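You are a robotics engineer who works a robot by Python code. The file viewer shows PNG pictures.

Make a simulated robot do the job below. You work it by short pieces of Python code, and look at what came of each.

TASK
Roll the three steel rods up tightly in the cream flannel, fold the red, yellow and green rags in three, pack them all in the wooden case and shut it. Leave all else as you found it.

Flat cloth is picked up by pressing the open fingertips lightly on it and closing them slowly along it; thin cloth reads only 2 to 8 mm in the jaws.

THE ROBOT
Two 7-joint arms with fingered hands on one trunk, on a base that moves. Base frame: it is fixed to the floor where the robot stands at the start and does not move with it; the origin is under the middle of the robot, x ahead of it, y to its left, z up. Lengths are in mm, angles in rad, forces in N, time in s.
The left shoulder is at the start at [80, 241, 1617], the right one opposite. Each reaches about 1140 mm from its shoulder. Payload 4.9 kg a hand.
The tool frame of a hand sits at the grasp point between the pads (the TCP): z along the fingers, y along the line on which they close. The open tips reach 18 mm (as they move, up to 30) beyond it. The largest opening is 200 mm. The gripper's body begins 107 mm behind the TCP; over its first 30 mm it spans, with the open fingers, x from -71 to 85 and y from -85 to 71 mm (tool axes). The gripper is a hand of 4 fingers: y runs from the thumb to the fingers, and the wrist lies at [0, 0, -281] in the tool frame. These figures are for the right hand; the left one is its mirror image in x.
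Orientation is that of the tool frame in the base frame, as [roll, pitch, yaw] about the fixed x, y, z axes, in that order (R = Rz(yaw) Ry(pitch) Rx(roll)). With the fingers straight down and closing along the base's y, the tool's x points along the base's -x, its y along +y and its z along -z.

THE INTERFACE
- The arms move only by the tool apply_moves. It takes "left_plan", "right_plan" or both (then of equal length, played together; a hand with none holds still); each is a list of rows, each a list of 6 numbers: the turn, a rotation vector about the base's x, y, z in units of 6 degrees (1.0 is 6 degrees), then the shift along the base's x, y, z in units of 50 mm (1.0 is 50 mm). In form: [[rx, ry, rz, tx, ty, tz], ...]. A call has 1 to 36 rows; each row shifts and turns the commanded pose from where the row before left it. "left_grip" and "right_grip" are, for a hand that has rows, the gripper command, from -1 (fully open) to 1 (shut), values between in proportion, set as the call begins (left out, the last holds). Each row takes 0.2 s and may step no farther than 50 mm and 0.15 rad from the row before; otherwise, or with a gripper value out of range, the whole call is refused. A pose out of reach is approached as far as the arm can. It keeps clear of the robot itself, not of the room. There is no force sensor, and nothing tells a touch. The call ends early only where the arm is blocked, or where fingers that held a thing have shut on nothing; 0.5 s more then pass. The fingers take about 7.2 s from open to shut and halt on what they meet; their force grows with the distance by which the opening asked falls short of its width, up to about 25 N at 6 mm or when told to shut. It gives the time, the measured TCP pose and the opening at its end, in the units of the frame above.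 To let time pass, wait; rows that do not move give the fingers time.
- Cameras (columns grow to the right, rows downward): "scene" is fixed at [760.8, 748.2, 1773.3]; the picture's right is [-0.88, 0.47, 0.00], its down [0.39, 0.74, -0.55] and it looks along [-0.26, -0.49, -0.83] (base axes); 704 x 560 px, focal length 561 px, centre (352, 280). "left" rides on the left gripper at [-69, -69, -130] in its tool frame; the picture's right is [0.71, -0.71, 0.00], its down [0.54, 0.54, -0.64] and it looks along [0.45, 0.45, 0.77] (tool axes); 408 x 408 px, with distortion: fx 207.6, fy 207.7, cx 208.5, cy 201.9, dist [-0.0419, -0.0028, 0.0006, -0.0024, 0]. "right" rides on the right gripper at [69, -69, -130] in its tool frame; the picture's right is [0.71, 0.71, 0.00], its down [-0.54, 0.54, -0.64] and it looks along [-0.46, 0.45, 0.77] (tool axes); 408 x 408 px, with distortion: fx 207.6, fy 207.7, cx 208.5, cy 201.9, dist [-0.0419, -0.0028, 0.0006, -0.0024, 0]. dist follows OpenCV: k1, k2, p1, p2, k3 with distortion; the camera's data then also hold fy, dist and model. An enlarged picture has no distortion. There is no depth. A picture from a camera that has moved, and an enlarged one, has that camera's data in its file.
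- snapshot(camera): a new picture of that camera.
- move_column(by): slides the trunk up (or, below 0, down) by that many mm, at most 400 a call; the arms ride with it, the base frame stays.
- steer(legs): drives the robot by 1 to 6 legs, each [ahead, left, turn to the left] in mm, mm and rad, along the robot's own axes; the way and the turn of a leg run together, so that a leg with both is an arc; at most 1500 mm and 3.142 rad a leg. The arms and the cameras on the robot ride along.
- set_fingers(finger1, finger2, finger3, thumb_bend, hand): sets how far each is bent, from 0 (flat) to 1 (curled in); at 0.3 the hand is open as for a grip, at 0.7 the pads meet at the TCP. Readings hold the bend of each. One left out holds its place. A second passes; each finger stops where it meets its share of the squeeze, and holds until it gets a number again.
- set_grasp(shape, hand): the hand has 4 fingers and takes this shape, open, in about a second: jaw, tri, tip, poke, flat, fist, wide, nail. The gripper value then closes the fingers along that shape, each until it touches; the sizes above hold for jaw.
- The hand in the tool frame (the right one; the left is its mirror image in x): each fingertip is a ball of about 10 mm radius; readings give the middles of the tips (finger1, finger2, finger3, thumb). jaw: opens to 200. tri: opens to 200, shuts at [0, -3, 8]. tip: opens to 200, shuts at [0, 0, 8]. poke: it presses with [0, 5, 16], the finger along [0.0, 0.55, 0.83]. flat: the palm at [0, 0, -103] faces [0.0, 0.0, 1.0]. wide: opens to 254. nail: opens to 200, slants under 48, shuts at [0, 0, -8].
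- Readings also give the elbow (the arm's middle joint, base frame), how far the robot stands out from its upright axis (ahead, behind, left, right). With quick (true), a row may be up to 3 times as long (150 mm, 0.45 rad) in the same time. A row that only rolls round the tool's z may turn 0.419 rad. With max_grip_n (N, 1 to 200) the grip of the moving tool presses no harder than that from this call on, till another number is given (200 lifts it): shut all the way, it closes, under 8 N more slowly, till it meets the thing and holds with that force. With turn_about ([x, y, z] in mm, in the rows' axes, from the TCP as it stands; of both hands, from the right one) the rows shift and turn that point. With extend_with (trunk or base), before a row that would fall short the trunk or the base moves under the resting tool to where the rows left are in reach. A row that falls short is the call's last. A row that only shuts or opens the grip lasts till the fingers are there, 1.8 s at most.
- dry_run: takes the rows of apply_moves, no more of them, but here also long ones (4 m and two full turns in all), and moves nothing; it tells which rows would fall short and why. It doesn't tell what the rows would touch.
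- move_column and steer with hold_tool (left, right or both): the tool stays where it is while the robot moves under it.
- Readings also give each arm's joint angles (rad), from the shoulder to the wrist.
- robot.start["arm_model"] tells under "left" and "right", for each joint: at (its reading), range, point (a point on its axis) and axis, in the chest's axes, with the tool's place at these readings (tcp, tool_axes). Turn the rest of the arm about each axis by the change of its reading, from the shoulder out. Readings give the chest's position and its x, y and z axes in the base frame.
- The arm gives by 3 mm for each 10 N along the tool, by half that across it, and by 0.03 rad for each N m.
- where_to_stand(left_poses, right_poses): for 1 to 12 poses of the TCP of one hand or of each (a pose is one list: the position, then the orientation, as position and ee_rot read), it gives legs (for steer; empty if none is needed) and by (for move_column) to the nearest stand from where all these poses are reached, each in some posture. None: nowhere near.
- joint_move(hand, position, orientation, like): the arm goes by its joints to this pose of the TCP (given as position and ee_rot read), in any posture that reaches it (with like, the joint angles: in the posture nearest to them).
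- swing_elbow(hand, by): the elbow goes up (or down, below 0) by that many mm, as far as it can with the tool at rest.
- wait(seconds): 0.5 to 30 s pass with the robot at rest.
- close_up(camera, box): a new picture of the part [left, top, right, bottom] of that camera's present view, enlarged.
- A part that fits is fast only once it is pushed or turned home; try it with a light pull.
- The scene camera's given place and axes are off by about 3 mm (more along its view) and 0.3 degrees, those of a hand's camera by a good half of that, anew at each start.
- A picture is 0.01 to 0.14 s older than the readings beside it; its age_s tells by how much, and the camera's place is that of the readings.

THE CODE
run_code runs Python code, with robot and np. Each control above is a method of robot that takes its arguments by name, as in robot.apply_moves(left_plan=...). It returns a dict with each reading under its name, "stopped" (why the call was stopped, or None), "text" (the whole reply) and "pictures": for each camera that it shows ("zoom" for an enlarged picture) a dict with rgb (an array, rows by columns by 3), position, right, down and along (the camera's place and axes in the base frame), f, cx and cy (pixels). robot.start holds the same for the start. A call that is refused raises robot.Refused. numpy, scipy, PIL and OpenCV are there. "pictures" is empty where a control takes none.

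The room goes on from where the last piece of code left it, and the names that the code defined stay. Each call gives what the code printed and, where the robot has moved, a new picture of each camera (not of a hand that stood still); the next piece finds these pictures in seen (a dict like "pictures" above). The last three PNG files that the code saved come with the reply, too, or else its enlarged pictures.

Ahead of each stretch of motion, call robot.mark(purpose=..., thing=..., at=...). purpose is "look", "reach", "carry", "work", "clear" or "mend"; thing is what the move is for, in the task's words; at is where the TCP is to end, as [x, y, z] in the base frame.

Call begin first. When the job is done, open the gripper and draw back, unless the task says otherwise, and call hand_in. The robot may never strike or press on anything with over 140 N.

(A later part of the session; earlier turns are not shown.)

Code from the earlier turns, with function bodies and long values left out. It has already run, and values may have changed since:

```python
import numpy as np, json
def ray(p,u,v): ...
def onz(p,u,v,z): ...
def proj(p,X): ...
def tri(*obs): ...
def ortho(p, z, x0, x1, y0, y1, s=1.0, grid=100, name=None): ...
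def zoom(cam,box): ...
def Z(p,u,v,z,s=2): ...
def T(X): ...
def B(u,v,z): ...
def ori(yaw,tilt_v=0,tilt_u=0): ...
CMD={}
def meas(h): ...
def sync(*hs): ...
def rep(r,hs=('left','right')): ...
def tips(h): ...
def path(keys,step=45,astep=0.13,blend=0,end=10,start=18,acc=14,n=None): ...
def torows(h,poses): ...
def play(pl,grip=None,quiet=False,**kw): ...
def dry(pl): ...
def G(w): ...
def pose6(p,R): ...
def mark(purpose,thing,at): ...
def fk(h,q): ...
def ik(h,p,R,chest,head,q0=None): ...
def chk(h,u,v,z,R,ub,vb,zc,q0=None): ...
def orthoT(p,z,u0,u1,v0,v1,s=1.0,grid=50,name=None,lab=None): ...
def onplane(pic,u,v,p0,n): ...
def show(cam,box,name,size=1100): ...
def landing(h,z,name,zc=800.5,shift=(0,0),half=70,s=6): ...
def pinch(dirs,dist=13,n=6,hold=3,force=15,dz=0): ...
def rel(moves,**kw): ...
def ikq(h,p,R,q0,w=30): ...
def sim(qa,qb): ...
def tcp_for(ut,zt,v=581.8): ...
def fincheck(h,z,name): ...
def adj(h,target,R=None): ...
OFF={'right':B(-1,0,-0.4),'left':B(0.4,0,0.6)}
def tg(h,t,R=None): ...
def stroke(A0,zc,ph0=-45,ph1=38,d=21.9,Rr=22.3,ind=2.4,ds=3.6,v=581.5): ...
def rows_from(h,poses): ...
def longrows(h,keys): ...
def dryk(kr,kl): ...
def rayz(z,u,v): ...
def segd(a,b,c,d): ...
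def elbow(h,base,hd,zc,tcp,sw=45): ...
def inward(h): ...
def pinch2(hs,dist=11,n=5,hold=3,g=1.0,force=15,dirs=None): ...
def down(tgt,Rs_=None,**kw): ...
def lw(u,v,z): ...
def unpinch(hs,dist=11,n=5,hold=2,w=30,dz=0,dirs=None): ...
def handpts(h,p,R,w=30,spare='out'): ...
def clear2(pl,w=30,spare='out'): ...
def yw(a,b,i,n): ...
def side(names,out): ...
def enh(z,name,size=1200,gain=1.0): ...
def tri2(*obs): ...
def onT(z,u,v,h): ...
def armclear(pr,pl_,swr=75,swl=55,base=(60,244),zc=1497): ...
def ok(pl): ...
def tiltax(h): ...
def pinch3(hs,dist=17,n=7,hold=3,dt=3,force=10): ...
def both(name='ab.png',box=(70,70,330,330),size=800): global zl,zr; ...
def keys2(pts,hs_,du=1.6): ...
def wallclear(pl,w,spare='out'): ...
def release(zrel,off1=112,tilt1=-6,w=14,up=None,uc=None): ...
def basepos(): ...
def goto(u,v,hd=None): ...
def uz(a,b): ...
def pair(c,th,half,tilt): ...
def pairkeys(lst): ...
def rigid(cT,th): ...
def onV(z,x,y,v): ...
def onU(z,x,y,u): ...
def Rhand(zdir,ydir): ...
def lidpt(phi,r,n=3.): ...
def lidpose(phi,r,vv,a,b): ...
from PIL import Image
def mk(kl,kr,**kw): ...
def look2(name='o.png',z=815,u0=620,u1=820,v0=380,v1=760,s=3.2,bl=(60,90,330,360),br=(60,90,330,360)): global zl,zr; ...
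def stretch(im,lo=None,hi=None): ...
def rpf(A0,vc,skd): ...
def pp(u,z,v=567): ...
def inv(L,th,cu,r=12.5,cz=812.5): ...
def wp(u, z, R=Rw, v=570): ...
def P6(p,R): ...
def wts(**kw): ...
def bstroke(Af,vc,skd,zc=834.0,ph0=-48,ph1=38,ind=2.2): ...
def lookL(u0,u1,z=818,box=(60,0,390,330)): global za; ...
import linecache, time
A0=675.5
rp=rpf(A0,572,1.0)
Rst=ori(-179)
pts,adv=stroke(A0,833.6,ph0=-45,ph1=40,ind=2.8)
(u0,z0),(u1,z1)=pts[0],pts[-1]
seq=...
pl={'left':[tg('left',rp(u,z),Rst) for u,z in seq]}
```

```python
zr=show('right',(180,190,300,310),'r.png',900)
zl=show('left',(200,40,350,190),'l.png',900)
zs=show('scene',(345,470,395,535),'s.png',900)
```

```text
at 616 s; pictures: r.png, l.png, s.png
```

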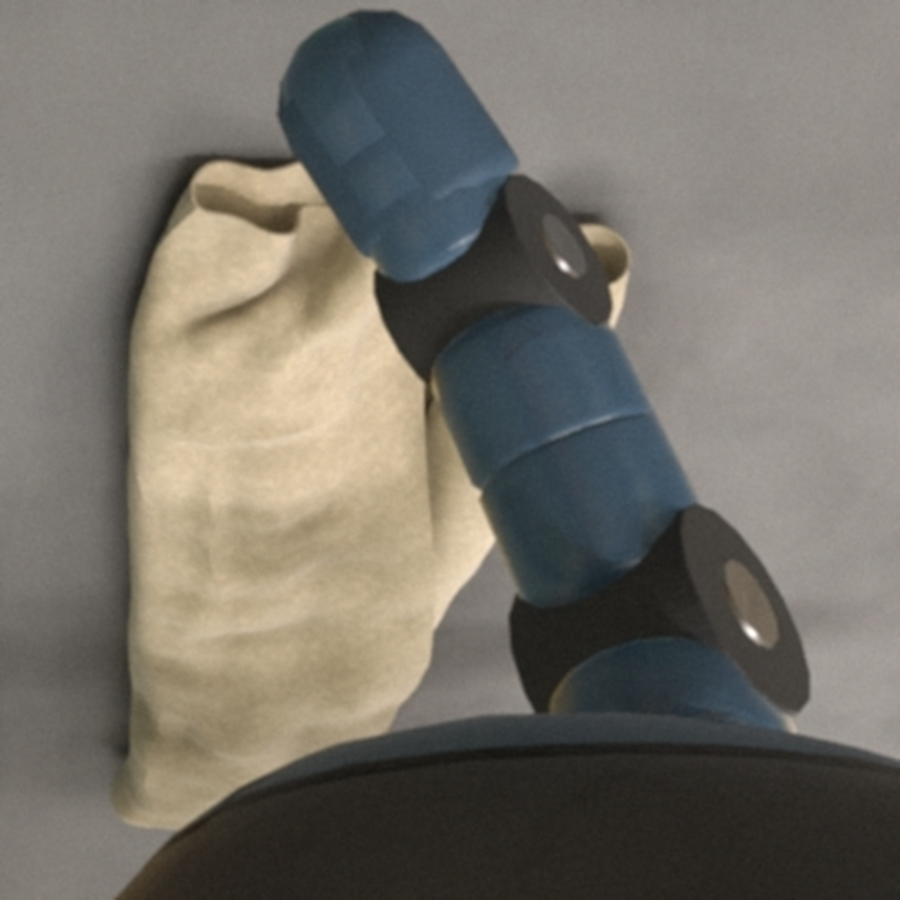

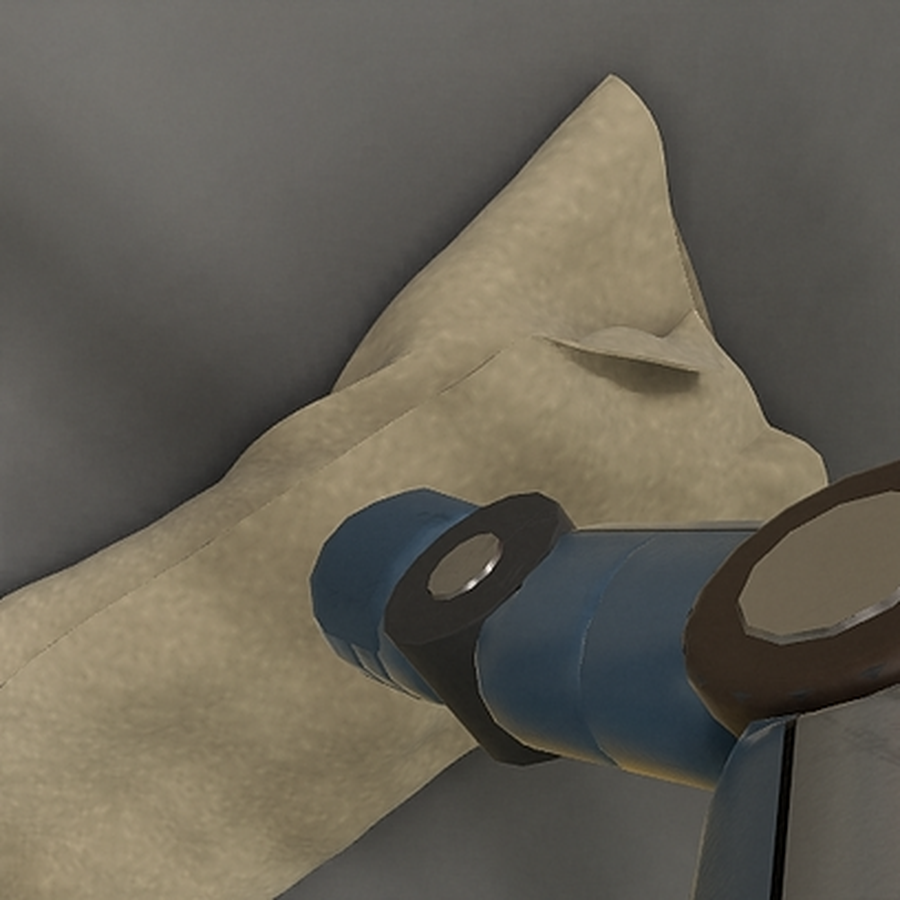

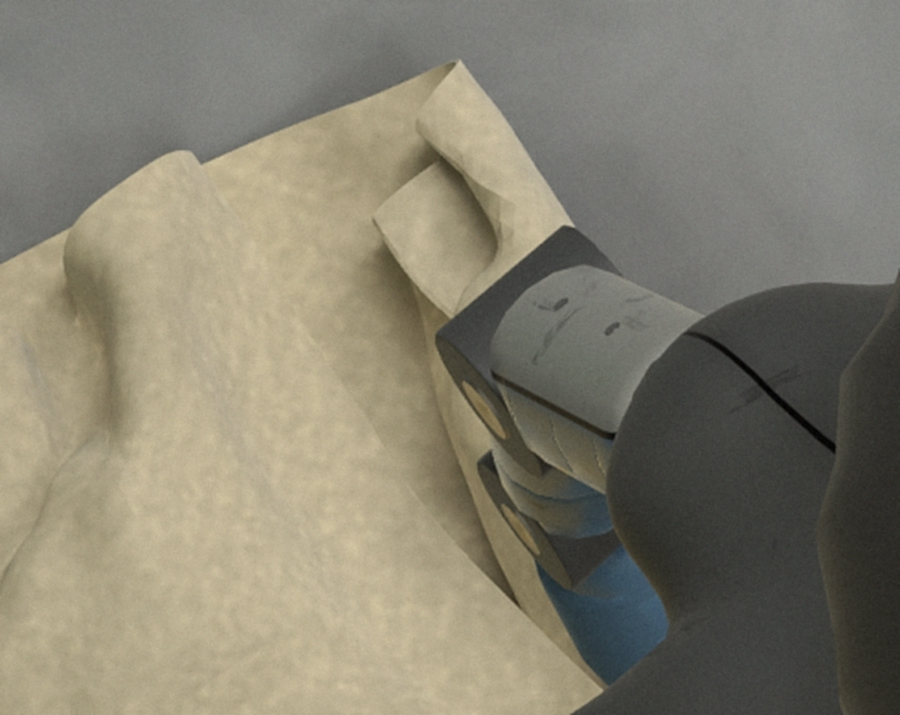

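```python
ks=sorted([k for k in linecache.cache if k.startswith('code') and k[4:].isdigit()],key=lambda k:int(k[4:]))
print(len(ks),ks[-1])
import re,os
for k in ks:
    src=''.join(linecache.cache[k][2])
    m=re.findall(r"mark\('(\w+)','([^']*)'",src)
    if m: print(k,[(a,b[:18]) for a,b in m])
print(sorted([(round(os.path.getmtime(f)-time.time()),f) for f in os.listdir('.') if f.endswith('.png')]))
```

```text
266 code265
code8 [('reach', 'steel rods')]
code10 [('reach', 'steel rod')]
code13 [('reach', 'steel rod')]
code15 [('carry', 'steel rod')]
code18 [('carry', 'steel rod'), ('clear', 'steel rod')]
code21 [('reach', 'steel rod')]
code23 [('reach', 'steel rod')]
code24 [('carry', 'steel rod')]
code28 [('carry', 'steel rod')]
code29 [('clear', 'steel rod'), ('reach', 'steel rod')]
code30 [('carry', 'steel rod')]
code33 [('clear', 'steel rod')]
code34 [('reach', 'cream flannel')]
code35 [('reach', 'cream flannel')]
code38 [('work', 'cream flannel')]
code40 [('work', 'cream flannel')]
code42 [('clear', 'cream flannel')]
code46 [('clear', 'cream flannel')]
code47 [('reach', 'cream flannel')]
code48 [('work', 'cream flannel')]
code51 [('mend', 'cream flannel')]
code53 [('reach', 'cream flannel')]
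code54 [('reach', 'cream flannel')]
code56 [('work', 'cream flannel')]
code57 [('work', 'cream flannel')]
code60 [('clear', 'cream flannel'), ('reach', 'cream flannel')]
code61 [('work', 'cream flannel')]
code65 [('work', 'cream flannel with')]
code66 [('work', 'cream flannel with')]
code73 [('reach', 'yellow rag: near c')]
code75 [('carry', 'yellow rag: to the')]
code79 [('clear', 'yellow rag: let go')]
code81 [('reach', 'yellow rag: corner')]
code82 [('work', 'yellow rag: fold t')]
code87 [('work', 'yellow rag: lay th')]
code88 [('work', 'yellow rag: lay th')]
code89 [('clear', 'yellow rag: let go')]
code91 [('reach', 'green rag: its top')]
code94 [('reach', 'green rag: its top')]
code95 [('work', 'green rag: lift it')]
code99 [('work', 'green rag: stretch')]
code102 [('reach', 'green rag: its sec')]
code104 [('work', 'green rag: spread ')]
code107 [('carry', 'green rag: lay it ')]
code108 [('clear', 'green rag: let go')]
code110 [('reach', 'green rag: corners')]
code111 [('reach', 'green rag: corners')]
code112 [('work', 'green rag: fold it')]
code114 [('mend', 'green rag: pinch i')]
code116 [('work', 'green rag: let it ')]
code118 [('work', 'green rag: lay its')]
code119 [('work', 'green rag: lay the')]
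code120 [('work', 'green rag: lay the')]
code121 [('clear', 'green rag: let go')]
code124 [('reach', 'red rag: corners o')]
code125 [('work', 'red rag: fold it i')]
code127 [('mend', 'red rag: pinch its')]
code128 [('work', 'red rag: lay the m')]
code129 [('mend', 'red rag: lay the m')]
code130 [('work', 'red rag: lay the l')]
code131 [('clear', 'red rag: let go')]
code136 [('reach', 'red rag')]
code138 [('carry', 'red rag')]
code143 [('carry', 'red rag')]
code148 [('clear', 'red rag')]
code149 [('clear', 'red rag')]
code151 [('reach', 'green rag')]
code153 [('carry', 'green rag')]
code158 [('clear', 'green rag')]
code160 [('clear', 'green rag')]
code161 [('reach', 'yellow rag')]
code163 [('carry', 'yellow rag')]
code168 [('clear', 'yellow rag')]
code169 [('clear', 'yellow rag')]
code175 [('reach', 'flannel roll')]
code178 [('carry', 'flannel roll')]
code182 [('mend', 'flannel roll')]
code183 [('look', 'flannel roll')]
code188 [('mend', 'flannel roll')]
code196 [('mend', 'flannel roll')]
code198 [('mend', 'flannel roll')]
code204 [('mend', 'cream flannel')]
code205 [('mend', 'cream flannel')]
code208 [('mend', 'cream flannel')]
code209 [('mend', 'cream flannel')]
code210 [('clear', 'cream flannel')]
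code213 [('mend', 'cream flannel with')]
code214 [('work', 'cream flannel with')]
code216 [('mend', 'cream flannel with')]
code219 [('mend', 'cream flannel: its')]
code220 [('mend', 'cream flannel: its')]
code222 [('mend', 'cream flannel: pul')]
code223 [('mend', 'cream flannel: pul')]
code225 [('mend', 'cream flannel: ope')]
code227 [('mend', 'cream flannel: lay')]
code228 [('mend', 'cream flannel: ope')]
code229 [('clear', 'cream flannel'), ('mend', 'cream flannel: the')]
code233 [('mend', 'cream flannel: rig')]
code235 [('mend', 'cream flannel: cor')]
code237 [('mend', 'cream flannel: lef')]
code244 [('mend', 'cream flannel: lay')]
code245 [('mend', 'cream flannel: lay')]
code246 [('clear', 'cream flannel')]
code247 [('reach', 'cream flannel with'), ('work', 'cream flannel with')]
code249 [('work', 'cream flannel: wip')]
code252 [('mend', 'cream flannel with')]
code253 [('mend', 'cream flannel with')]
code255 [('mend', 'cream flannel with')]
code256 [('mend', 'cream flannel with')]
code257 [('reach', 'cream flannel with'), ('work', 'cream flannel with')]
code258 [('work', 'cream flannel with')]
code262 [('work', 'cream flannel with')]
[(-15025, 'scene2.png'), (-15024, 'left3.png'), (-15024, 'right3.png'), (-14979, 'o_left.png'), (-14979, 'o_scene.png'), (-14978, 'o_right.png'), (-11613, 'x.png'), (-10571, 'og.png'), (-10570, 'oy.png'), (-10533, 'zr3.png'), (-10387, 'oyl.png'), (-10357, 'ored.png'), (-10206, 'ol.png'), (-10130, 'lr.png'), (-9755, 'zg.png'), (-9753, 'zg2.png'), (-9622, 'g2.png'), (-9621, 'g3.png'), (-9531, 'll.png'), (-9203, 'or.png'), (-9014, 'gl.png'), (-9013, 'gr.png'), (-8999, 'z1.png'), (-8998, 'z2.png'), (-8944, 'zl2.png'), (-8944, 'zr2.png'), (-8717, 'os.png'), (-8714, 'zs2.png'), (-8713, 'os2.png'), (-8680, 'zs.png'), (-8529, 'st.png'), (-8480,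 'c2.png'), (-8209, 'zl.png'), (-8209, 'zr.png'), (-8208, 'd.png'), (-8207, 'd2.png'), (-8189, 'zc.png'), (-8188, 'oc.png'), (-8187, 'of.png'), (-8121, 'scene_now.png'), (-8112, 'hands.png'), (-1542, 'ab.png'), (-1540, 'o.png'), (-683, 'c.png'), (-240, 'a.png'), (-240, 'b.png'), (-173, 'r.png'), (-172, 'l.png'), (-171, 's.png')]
at 616 s; pictures: none, as the robot has not moved
```

```python
def campix(h,p,R,X):
    m=-1 if h=='left' else 1
    c=p+R.apply([m*69,-69,-130]); d=R.inv().apply(B(*X)-c)
    if h=='left': ax=np.array([[.71,-.71,0],[.54,.54,-.64],[.45,.45,.77]])
    else: ax=np.array([[.71,.71,0],[-.54,.54,-.64],[-.46,.45,.77]])
    q=ax@d; dd=B(*X)-c
    return np.round([208.5+207.6*q[0]/q[2],201.9+207.6*q[1]/q[2]]),np.round(T(c)),round(float(np.degrees(np.arcsin(-dd[2]/np.linalg.norm(dd)))),1)
RlL=ori(-180,0,-28);RrL=ori(5,0,28)
kl=[tg('left',(775,700,915),ori(-180,0,-10)),tg('left',(820,800,885),ori(-180,0,-24)),tg('left',(825,830,850),RlL)]
kr=[tg('right',(810,270,910),ori(30,0,10)),tg('right',(830,275,880),ori(15,0,20)),tg('right',(840,280,850),RrL)]
pl=path({'left':kl,'right':kr},blend=15,step=30,start=12,end=8)
print(campix('left',*kl[-1],(788,680,812)),campix('right',*kr[-1],(788,470,812)))
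print(len(pl['left']),ok(pl),min(clear2(pl,100)))
for h,w in (('left',100),('right',34)):
    print(h,min((lambda P,rr:(P[:,2]-rr).min())(*handpts(h,*q,w)) for q in pl[h]))
```

```text
(array([128., 177.]), array([756., 952., 932.]), 23.8) (array([301., 185.]), array([777., 152., 930.]), 20.3)
12 True 155
left 802.8681254899751
right 818.2089220498204
at 616 s; pictures: scene
```

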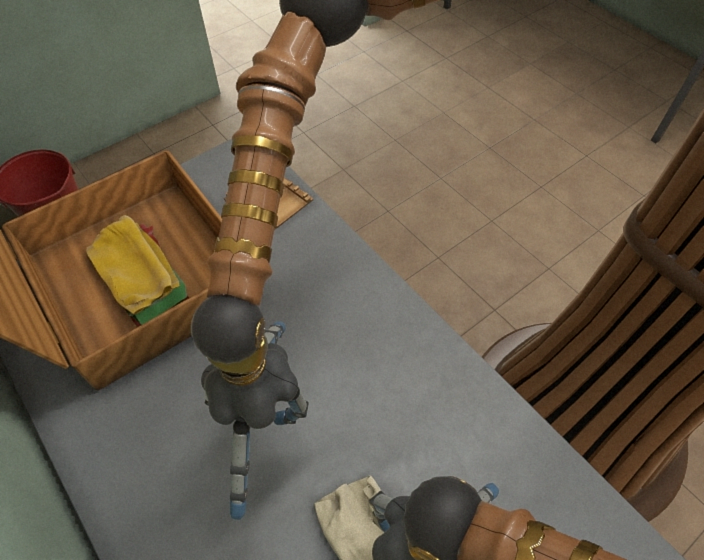

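```python
kl[-1]=tg('left',(825,830,854),RlL)
pl=path({'left':kl,'right':kr},blend=15,step=28,start=12,end=6,acc=10)
mark('look','cream flannel: its inner turn, from both ends',pl['left'][-1][0])
r=play(pl,grip={'left':G(34)})
za=show('left',(85,130,175,220),'a.png',1000)
zb=show('right',(255,140,345,230),'b.png',1000)
zs=show('scene',(300,450,440,560),'s.png',1300)
```

```text
left t=619.3 T [825.4 830.6 852.8] err [ 0.2  0.8 -1.3] rot err 0.3 w 32.9 tip bend [0.0, 0.63, 0.0, 0.63] q [0.759, 1.105, -1.789, 0.937, 1.831, -1.047, -1.529]
right t=619.3 T [840.2 279.6 849.6] err [ 0.3  0.4 -0.3] rot err 0.2 w 34.5 tip bend [0.0, 0.63, 0.0, 0.63] q [0.686, 1.082, -1.73, 0.85, 1.822, -1.065, -1.646]
at 619 s; pictures: scene, right, left, a.png, b.png, s.png
```

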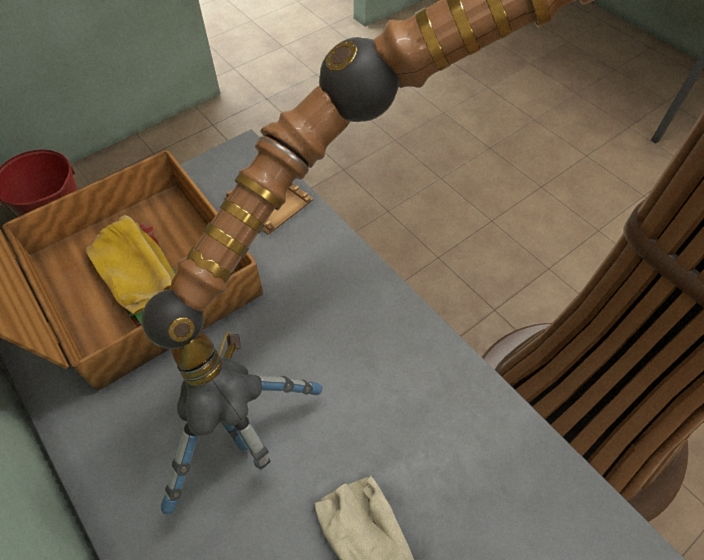

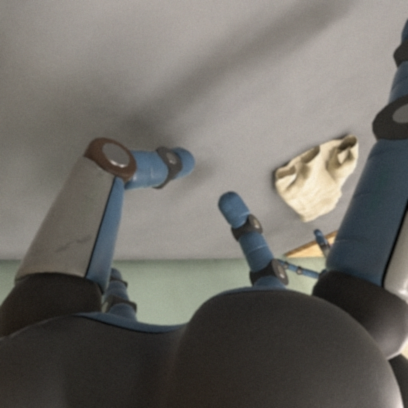

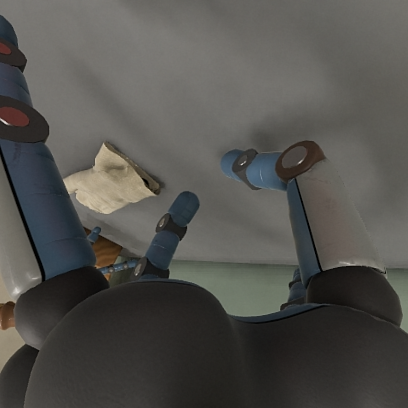

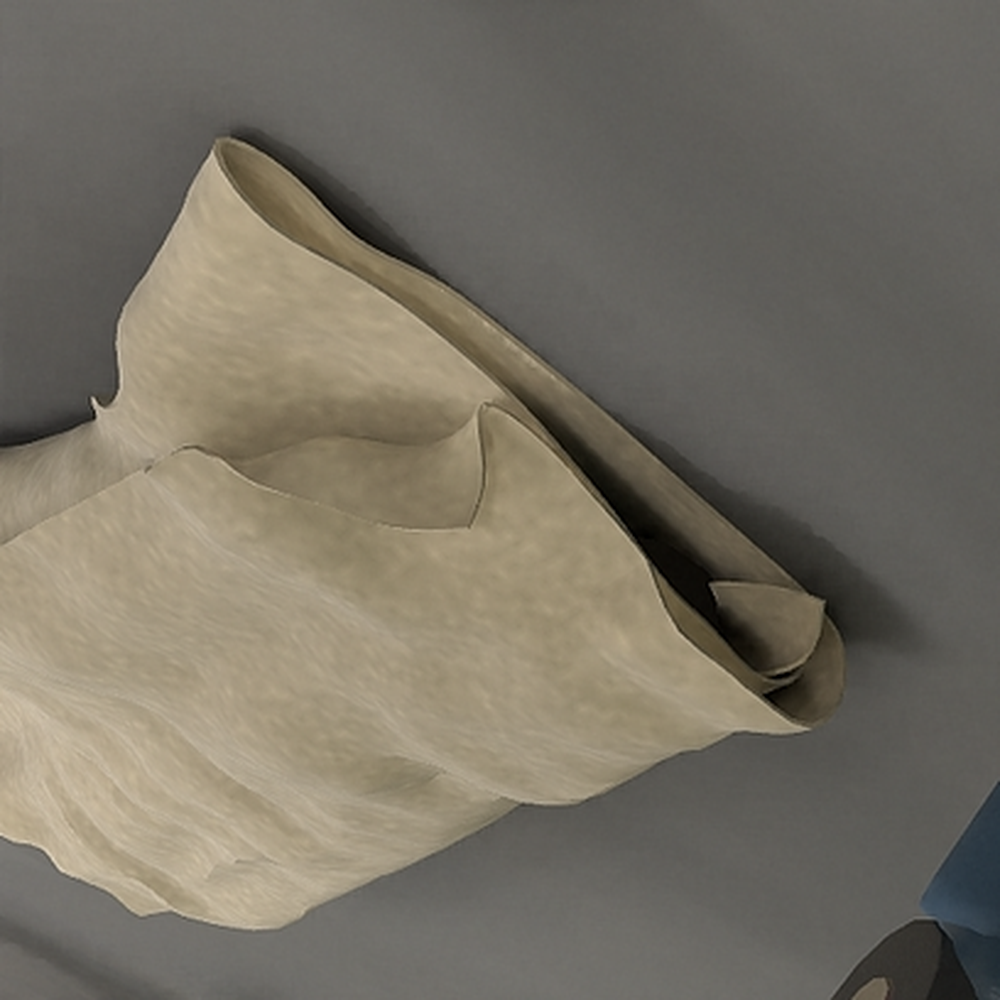

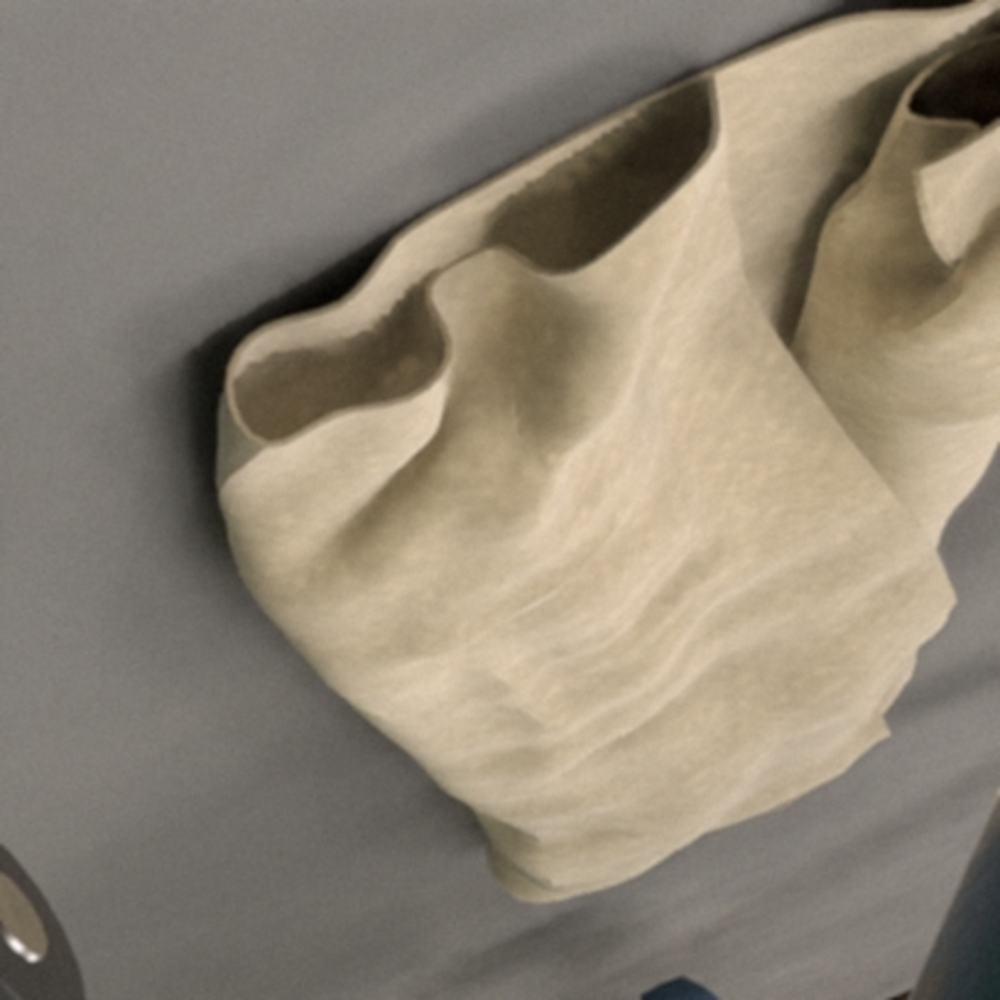

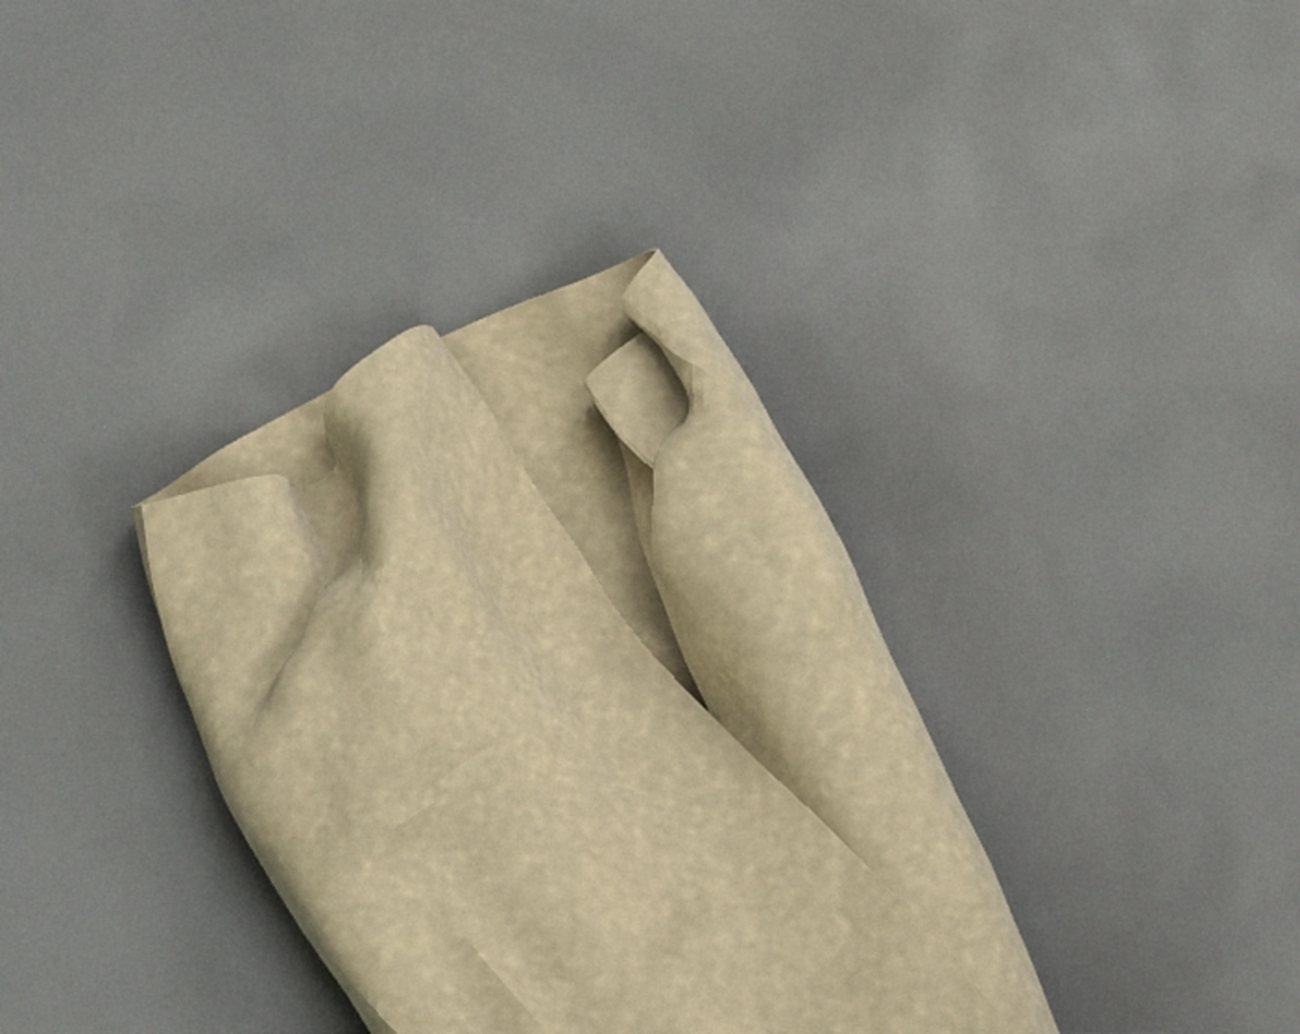

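```python
for nm,a,b in (('loop apex',(610,75),(222,140)),('tail fold L edge',(695,312),(487,403)),('tail corner',(698,372),(470,527)),('tail fold end edge',(535,335),(190,447)),('edge mid',(668,205),(345,275))):
    print(nm,tri2((zl,*a),(za,*b)))
def rotshow(z,name,deg,size=1000):
    im=Image.fromarray(z['rgb']).resize((size,size),Image.LANCZOS).rotate(deg,Image.BICUBIC); stretch(im).save(name)
zc=show('left',(60,120,180,240),'c.png',1000); rotshow(zc,'c.png',218)
zd=show('right',(265,120,375,230),'d.png',1000); rotshow(zd,'d.png',152)
stretch(orthoT(zs,815,680,850,400,580,s=6,grid=10)).save('e.png')
```

```text
loop apex (array([741. , 697.4, 802. ]), [0.4, 0.4])
tail fold L edge (array([779.6, 691.4, 807. ]), [0.2, 0.2])
tail corner (array([785. , 685.4, 818.1]), [1.4, 1.4])
tail fold end edge (array([757.3, 667.8, 822.6]), [0.1, 0.1])
edge mid (array([760.4, 695.3, 806.4]), [1.4, 1.4])
at 619 s; pictures: c.png, d.png, e.png
```

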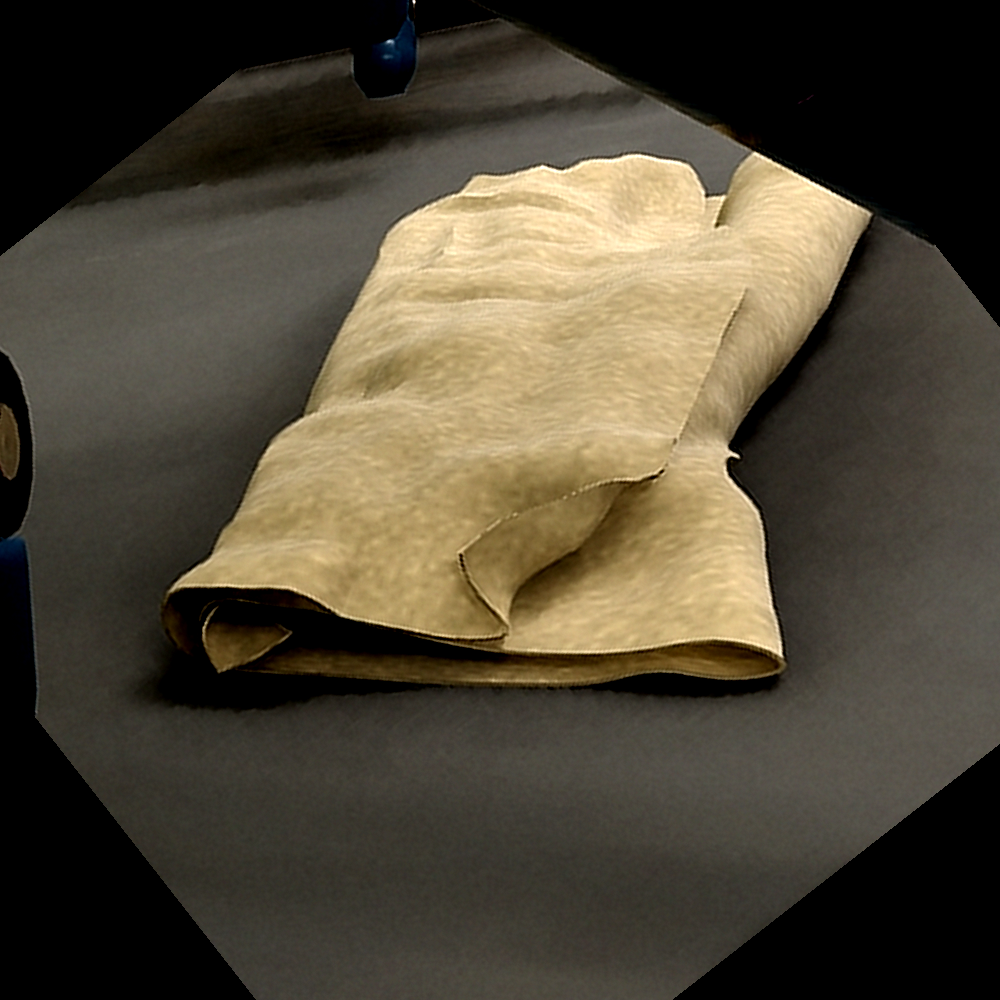

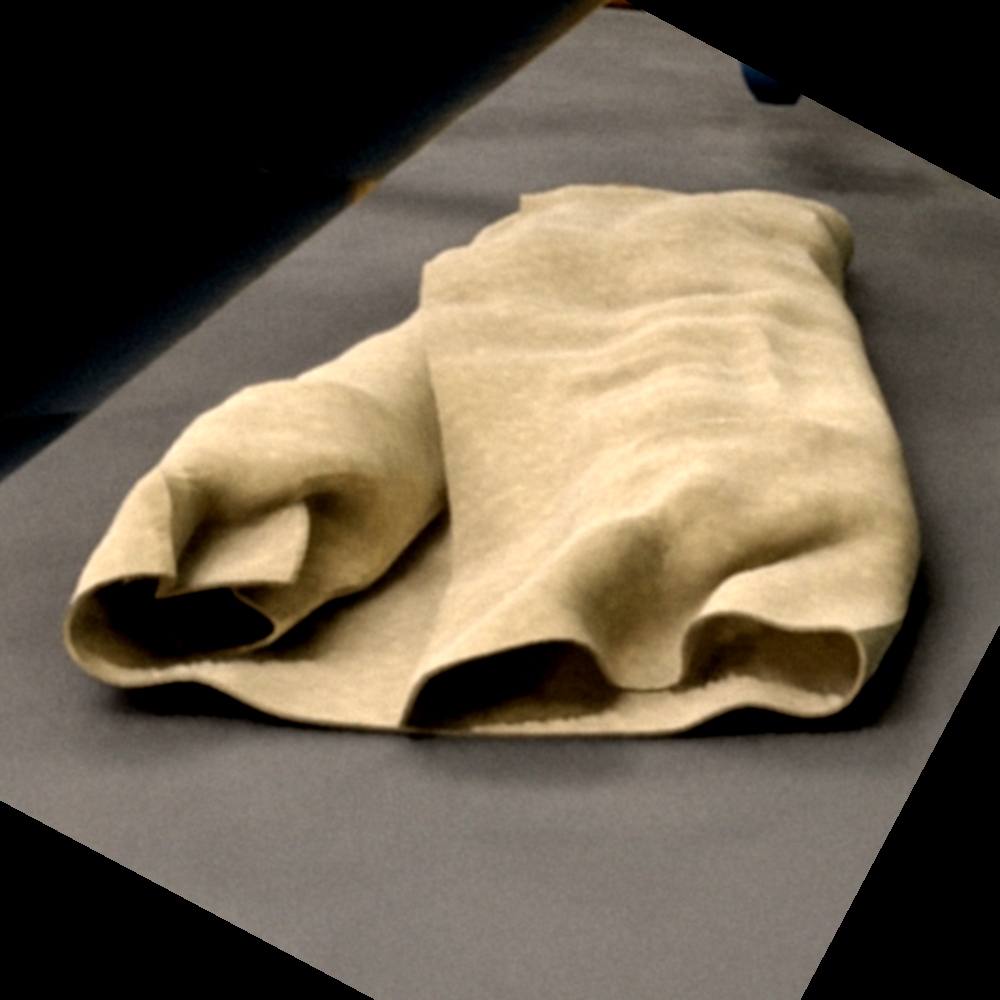

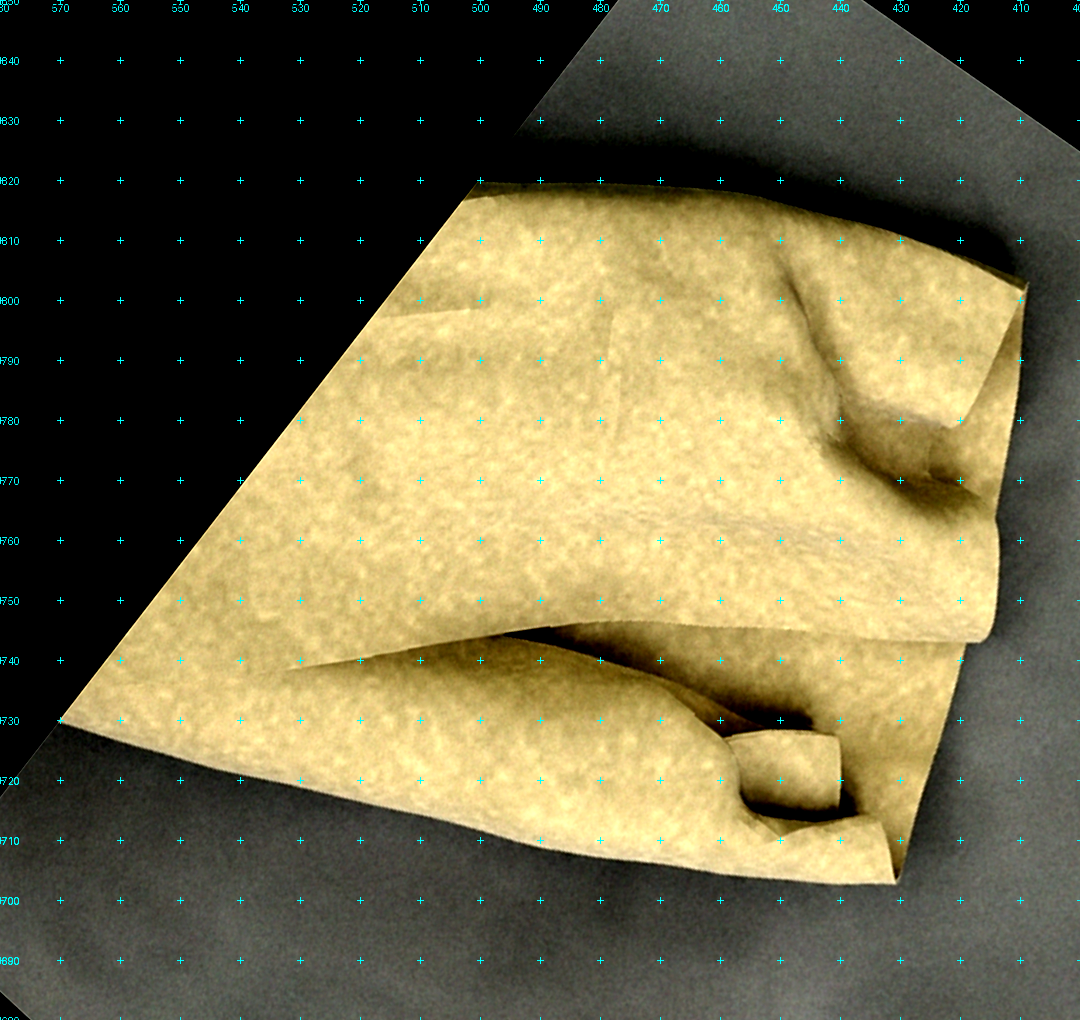

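```python
print(np.round(T(meas('left')[0]),1), np.round(T(meas('right')[0]),1))
Rw=ori(0,-5)
def wpr(u,v,z,R=None,h='right'):
    R=Rw if R is None else R
    return (B(u,v,z)-R.apply([0,0,8.2])-OFF[h],R)
OFF['right']=np.array([0.1,0.4,-0.2]); OFF['left']=np.array([0.0,0.4,-0.7])
kr=[wpr(810,350,870,ori(3,-2,16)),wpr(755,430,868,ori(0,-5,3)),wpr(741,448,846)]
kl=[tg('left',(805,805,885),ori(-180,0,-18)),tg('left',(775,775,905),ori(-180,0,-6)),tg('left',(765,765,910),ori(-180))]
pl=path({'right':kr,'left':kl},blend=14,step=28,start=12,end=6,acc=8)
print(len(pl['right']),ok(pl),min(clear2(pl,34)))
mark('mend','cream flannel: unroll its curled inner end',pl['right'][-1][0])
r=play(pl,grip={'right':G(16)})
print(np.round(tips('right'),1))
zb=show('right',(100,60,320,280),'b.png',1000)
landing('right',zb,'c.png',zc=806,half=70,s=6)
za=show('left',(40,60,300,320),'a.png',1000)
```

```text
[825.4 830.6 852.8] [840.2 279.6 849.6]
10 True 175
right t=622.3 T [739.8 448.8 853.8] err [-0.3  1.2 -0.6] rot err 0.2 w 16.1 tip bend [0.0, 0.67, 0.0, 0.67] q [0.485, 1.274, -2.075, 1.482, 1.178, -1.026, -0.375]
left t=622.3 T [765.2 765.6 910.1] err [ 0.2  1.  -0.6] rot err 0.3 w 32.9 tip bend [0.0, 0.63, 0.0, 0.63] q [0.646, 1.41, -2.089, 1.484, 1.433, -1.04, -0.644]
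[[592.7 448.2 854. ]
 [740.4 466.4 845.5]
 [883.2 449.6 879.6]
 [740.7 432.3 845.3]]
at 622 s; pictures: scene, right, left, b.png, c.png, a.png
```

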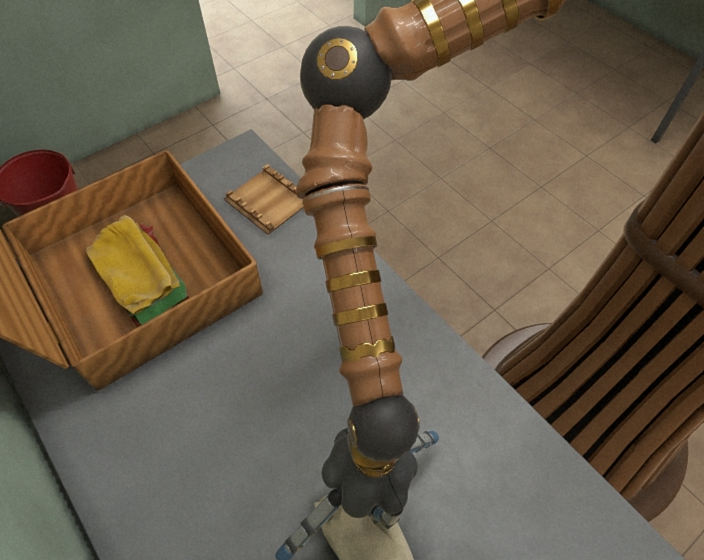

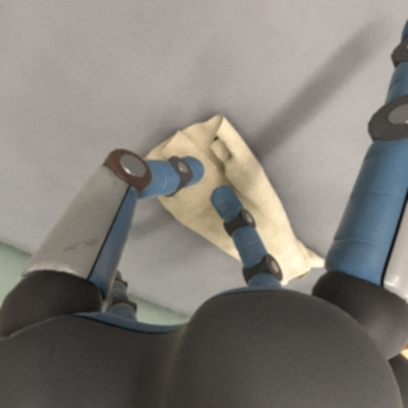

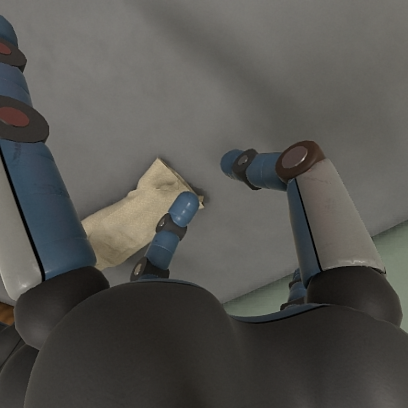

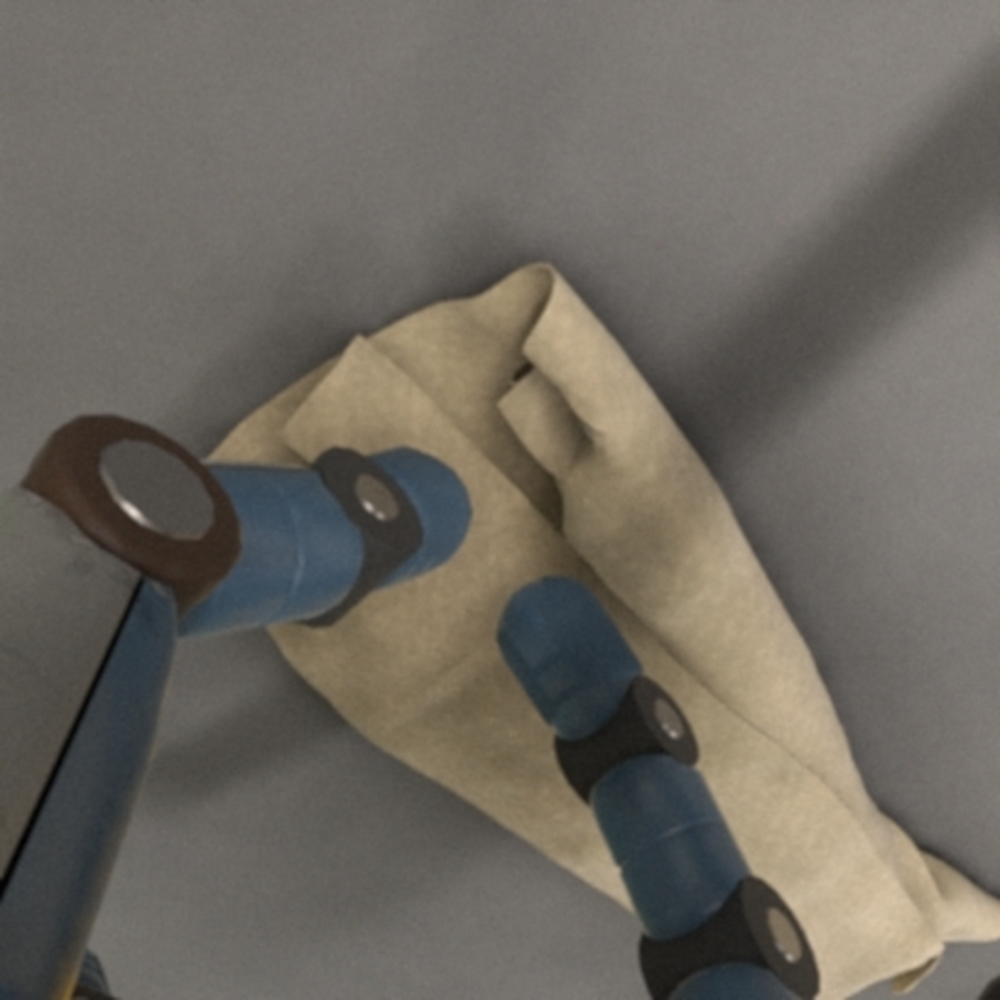

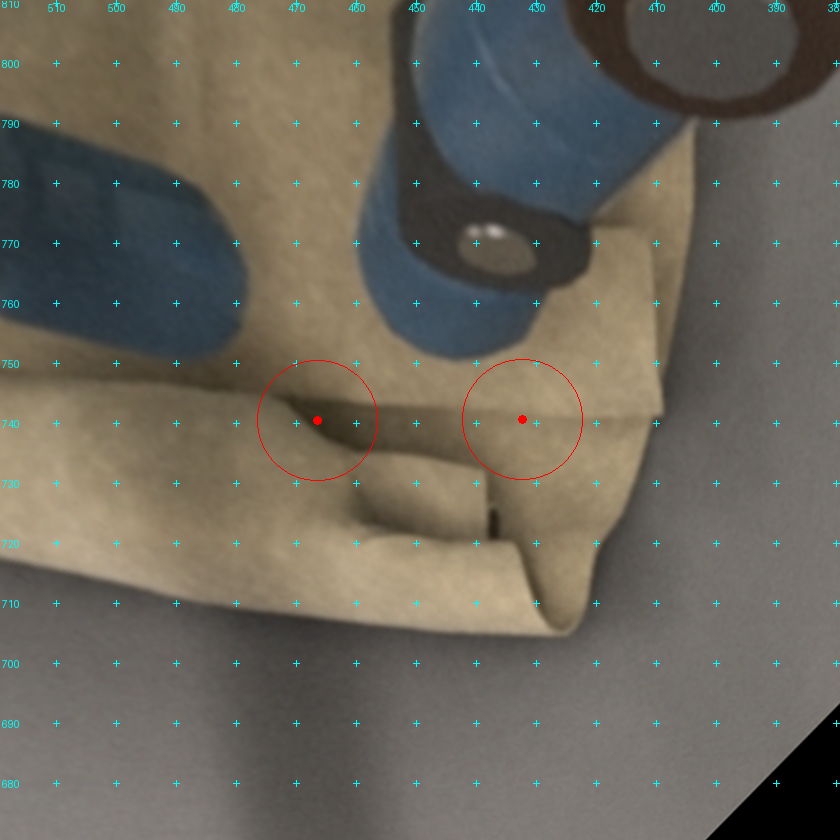

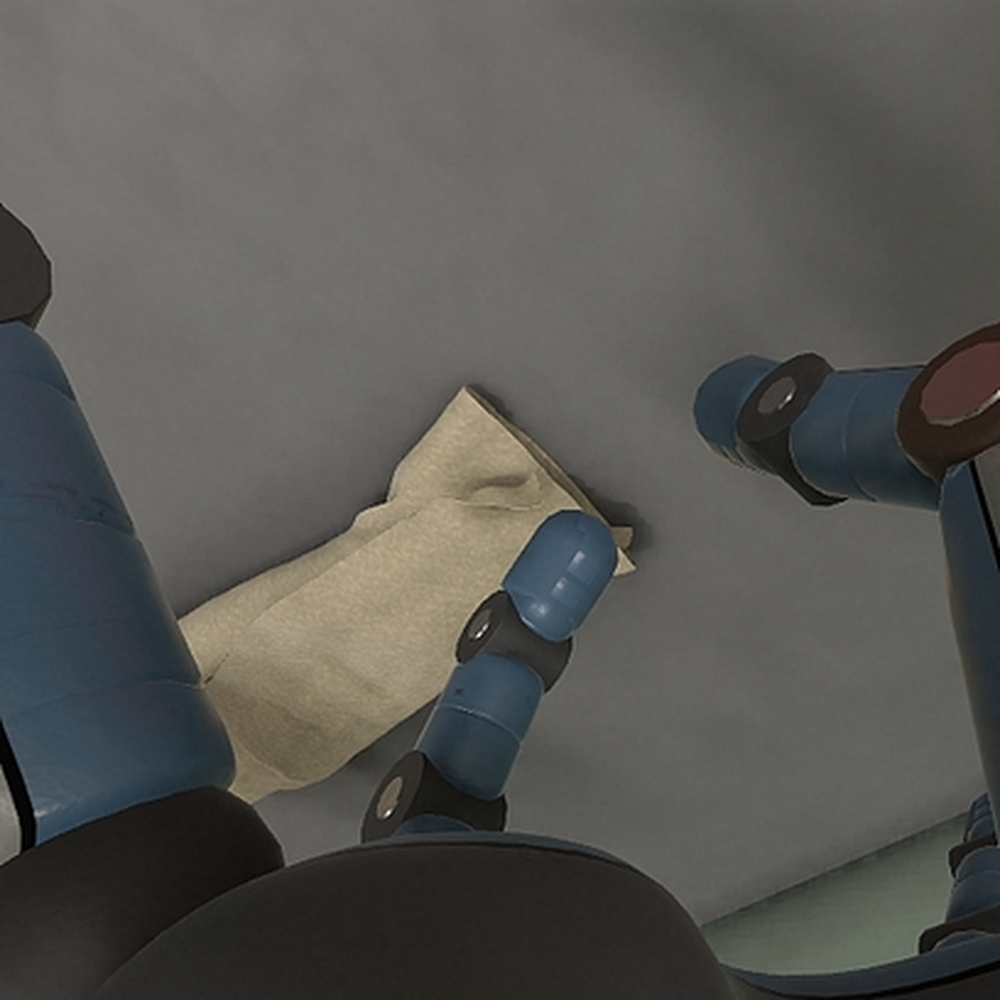

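```python
OFF['right']=meas('right')[0]-CMD['right'][0]
ZS=812.4
pa=path({'right':[wpr(742,447,828),wpr(742,446,ZS)]},blend=2,step=12,start=8,end=3,acc=4)
r=play(pa,quiet=True)
print(np.round(tips('right')[[1,3]],1))
us=[738,733,727,720,712,704,696,688,680,672,664,656,648,640,632,624,616,608,600,593]
seq=[]
for i,u in enumerate(us):
    w=min(95,16+28*0.2*max(0,i)); A=np.interp(u,[705,741],[440,428])
    seq.append(wpr(u,A+w/2+10,ZS))
mark('mend','cream flannel: unroll its curled inner end',seq[-1][0])
r=play({'right':seq[:10]},grip={'right':G(70)})
print(np.round(tips('right')[[1,3]],1))
zb=show('right',(60,20,380,340),'b.png',1000)
zs=show('scene',(320,430,470,560),'s.png',1000)
```

```text
[[742.6 464.  812.8]
 [742.9 429.9 812.6]]
right t=625.9 T [671.8 483.3 821.7] err [0.2 1.3 0.6] rot err 0.3 w 70.2 tip bend [0.0, 0.56, 0.0, 0.56] q [0.471, 1.216, -2.131, 1.587, 1.042, -1.031, -0.188]
[[672.9 528.6 813.9]
 [672.4 438.5 813.3]]
at 626 s; pictures: scene, right, b.png, s.png
```

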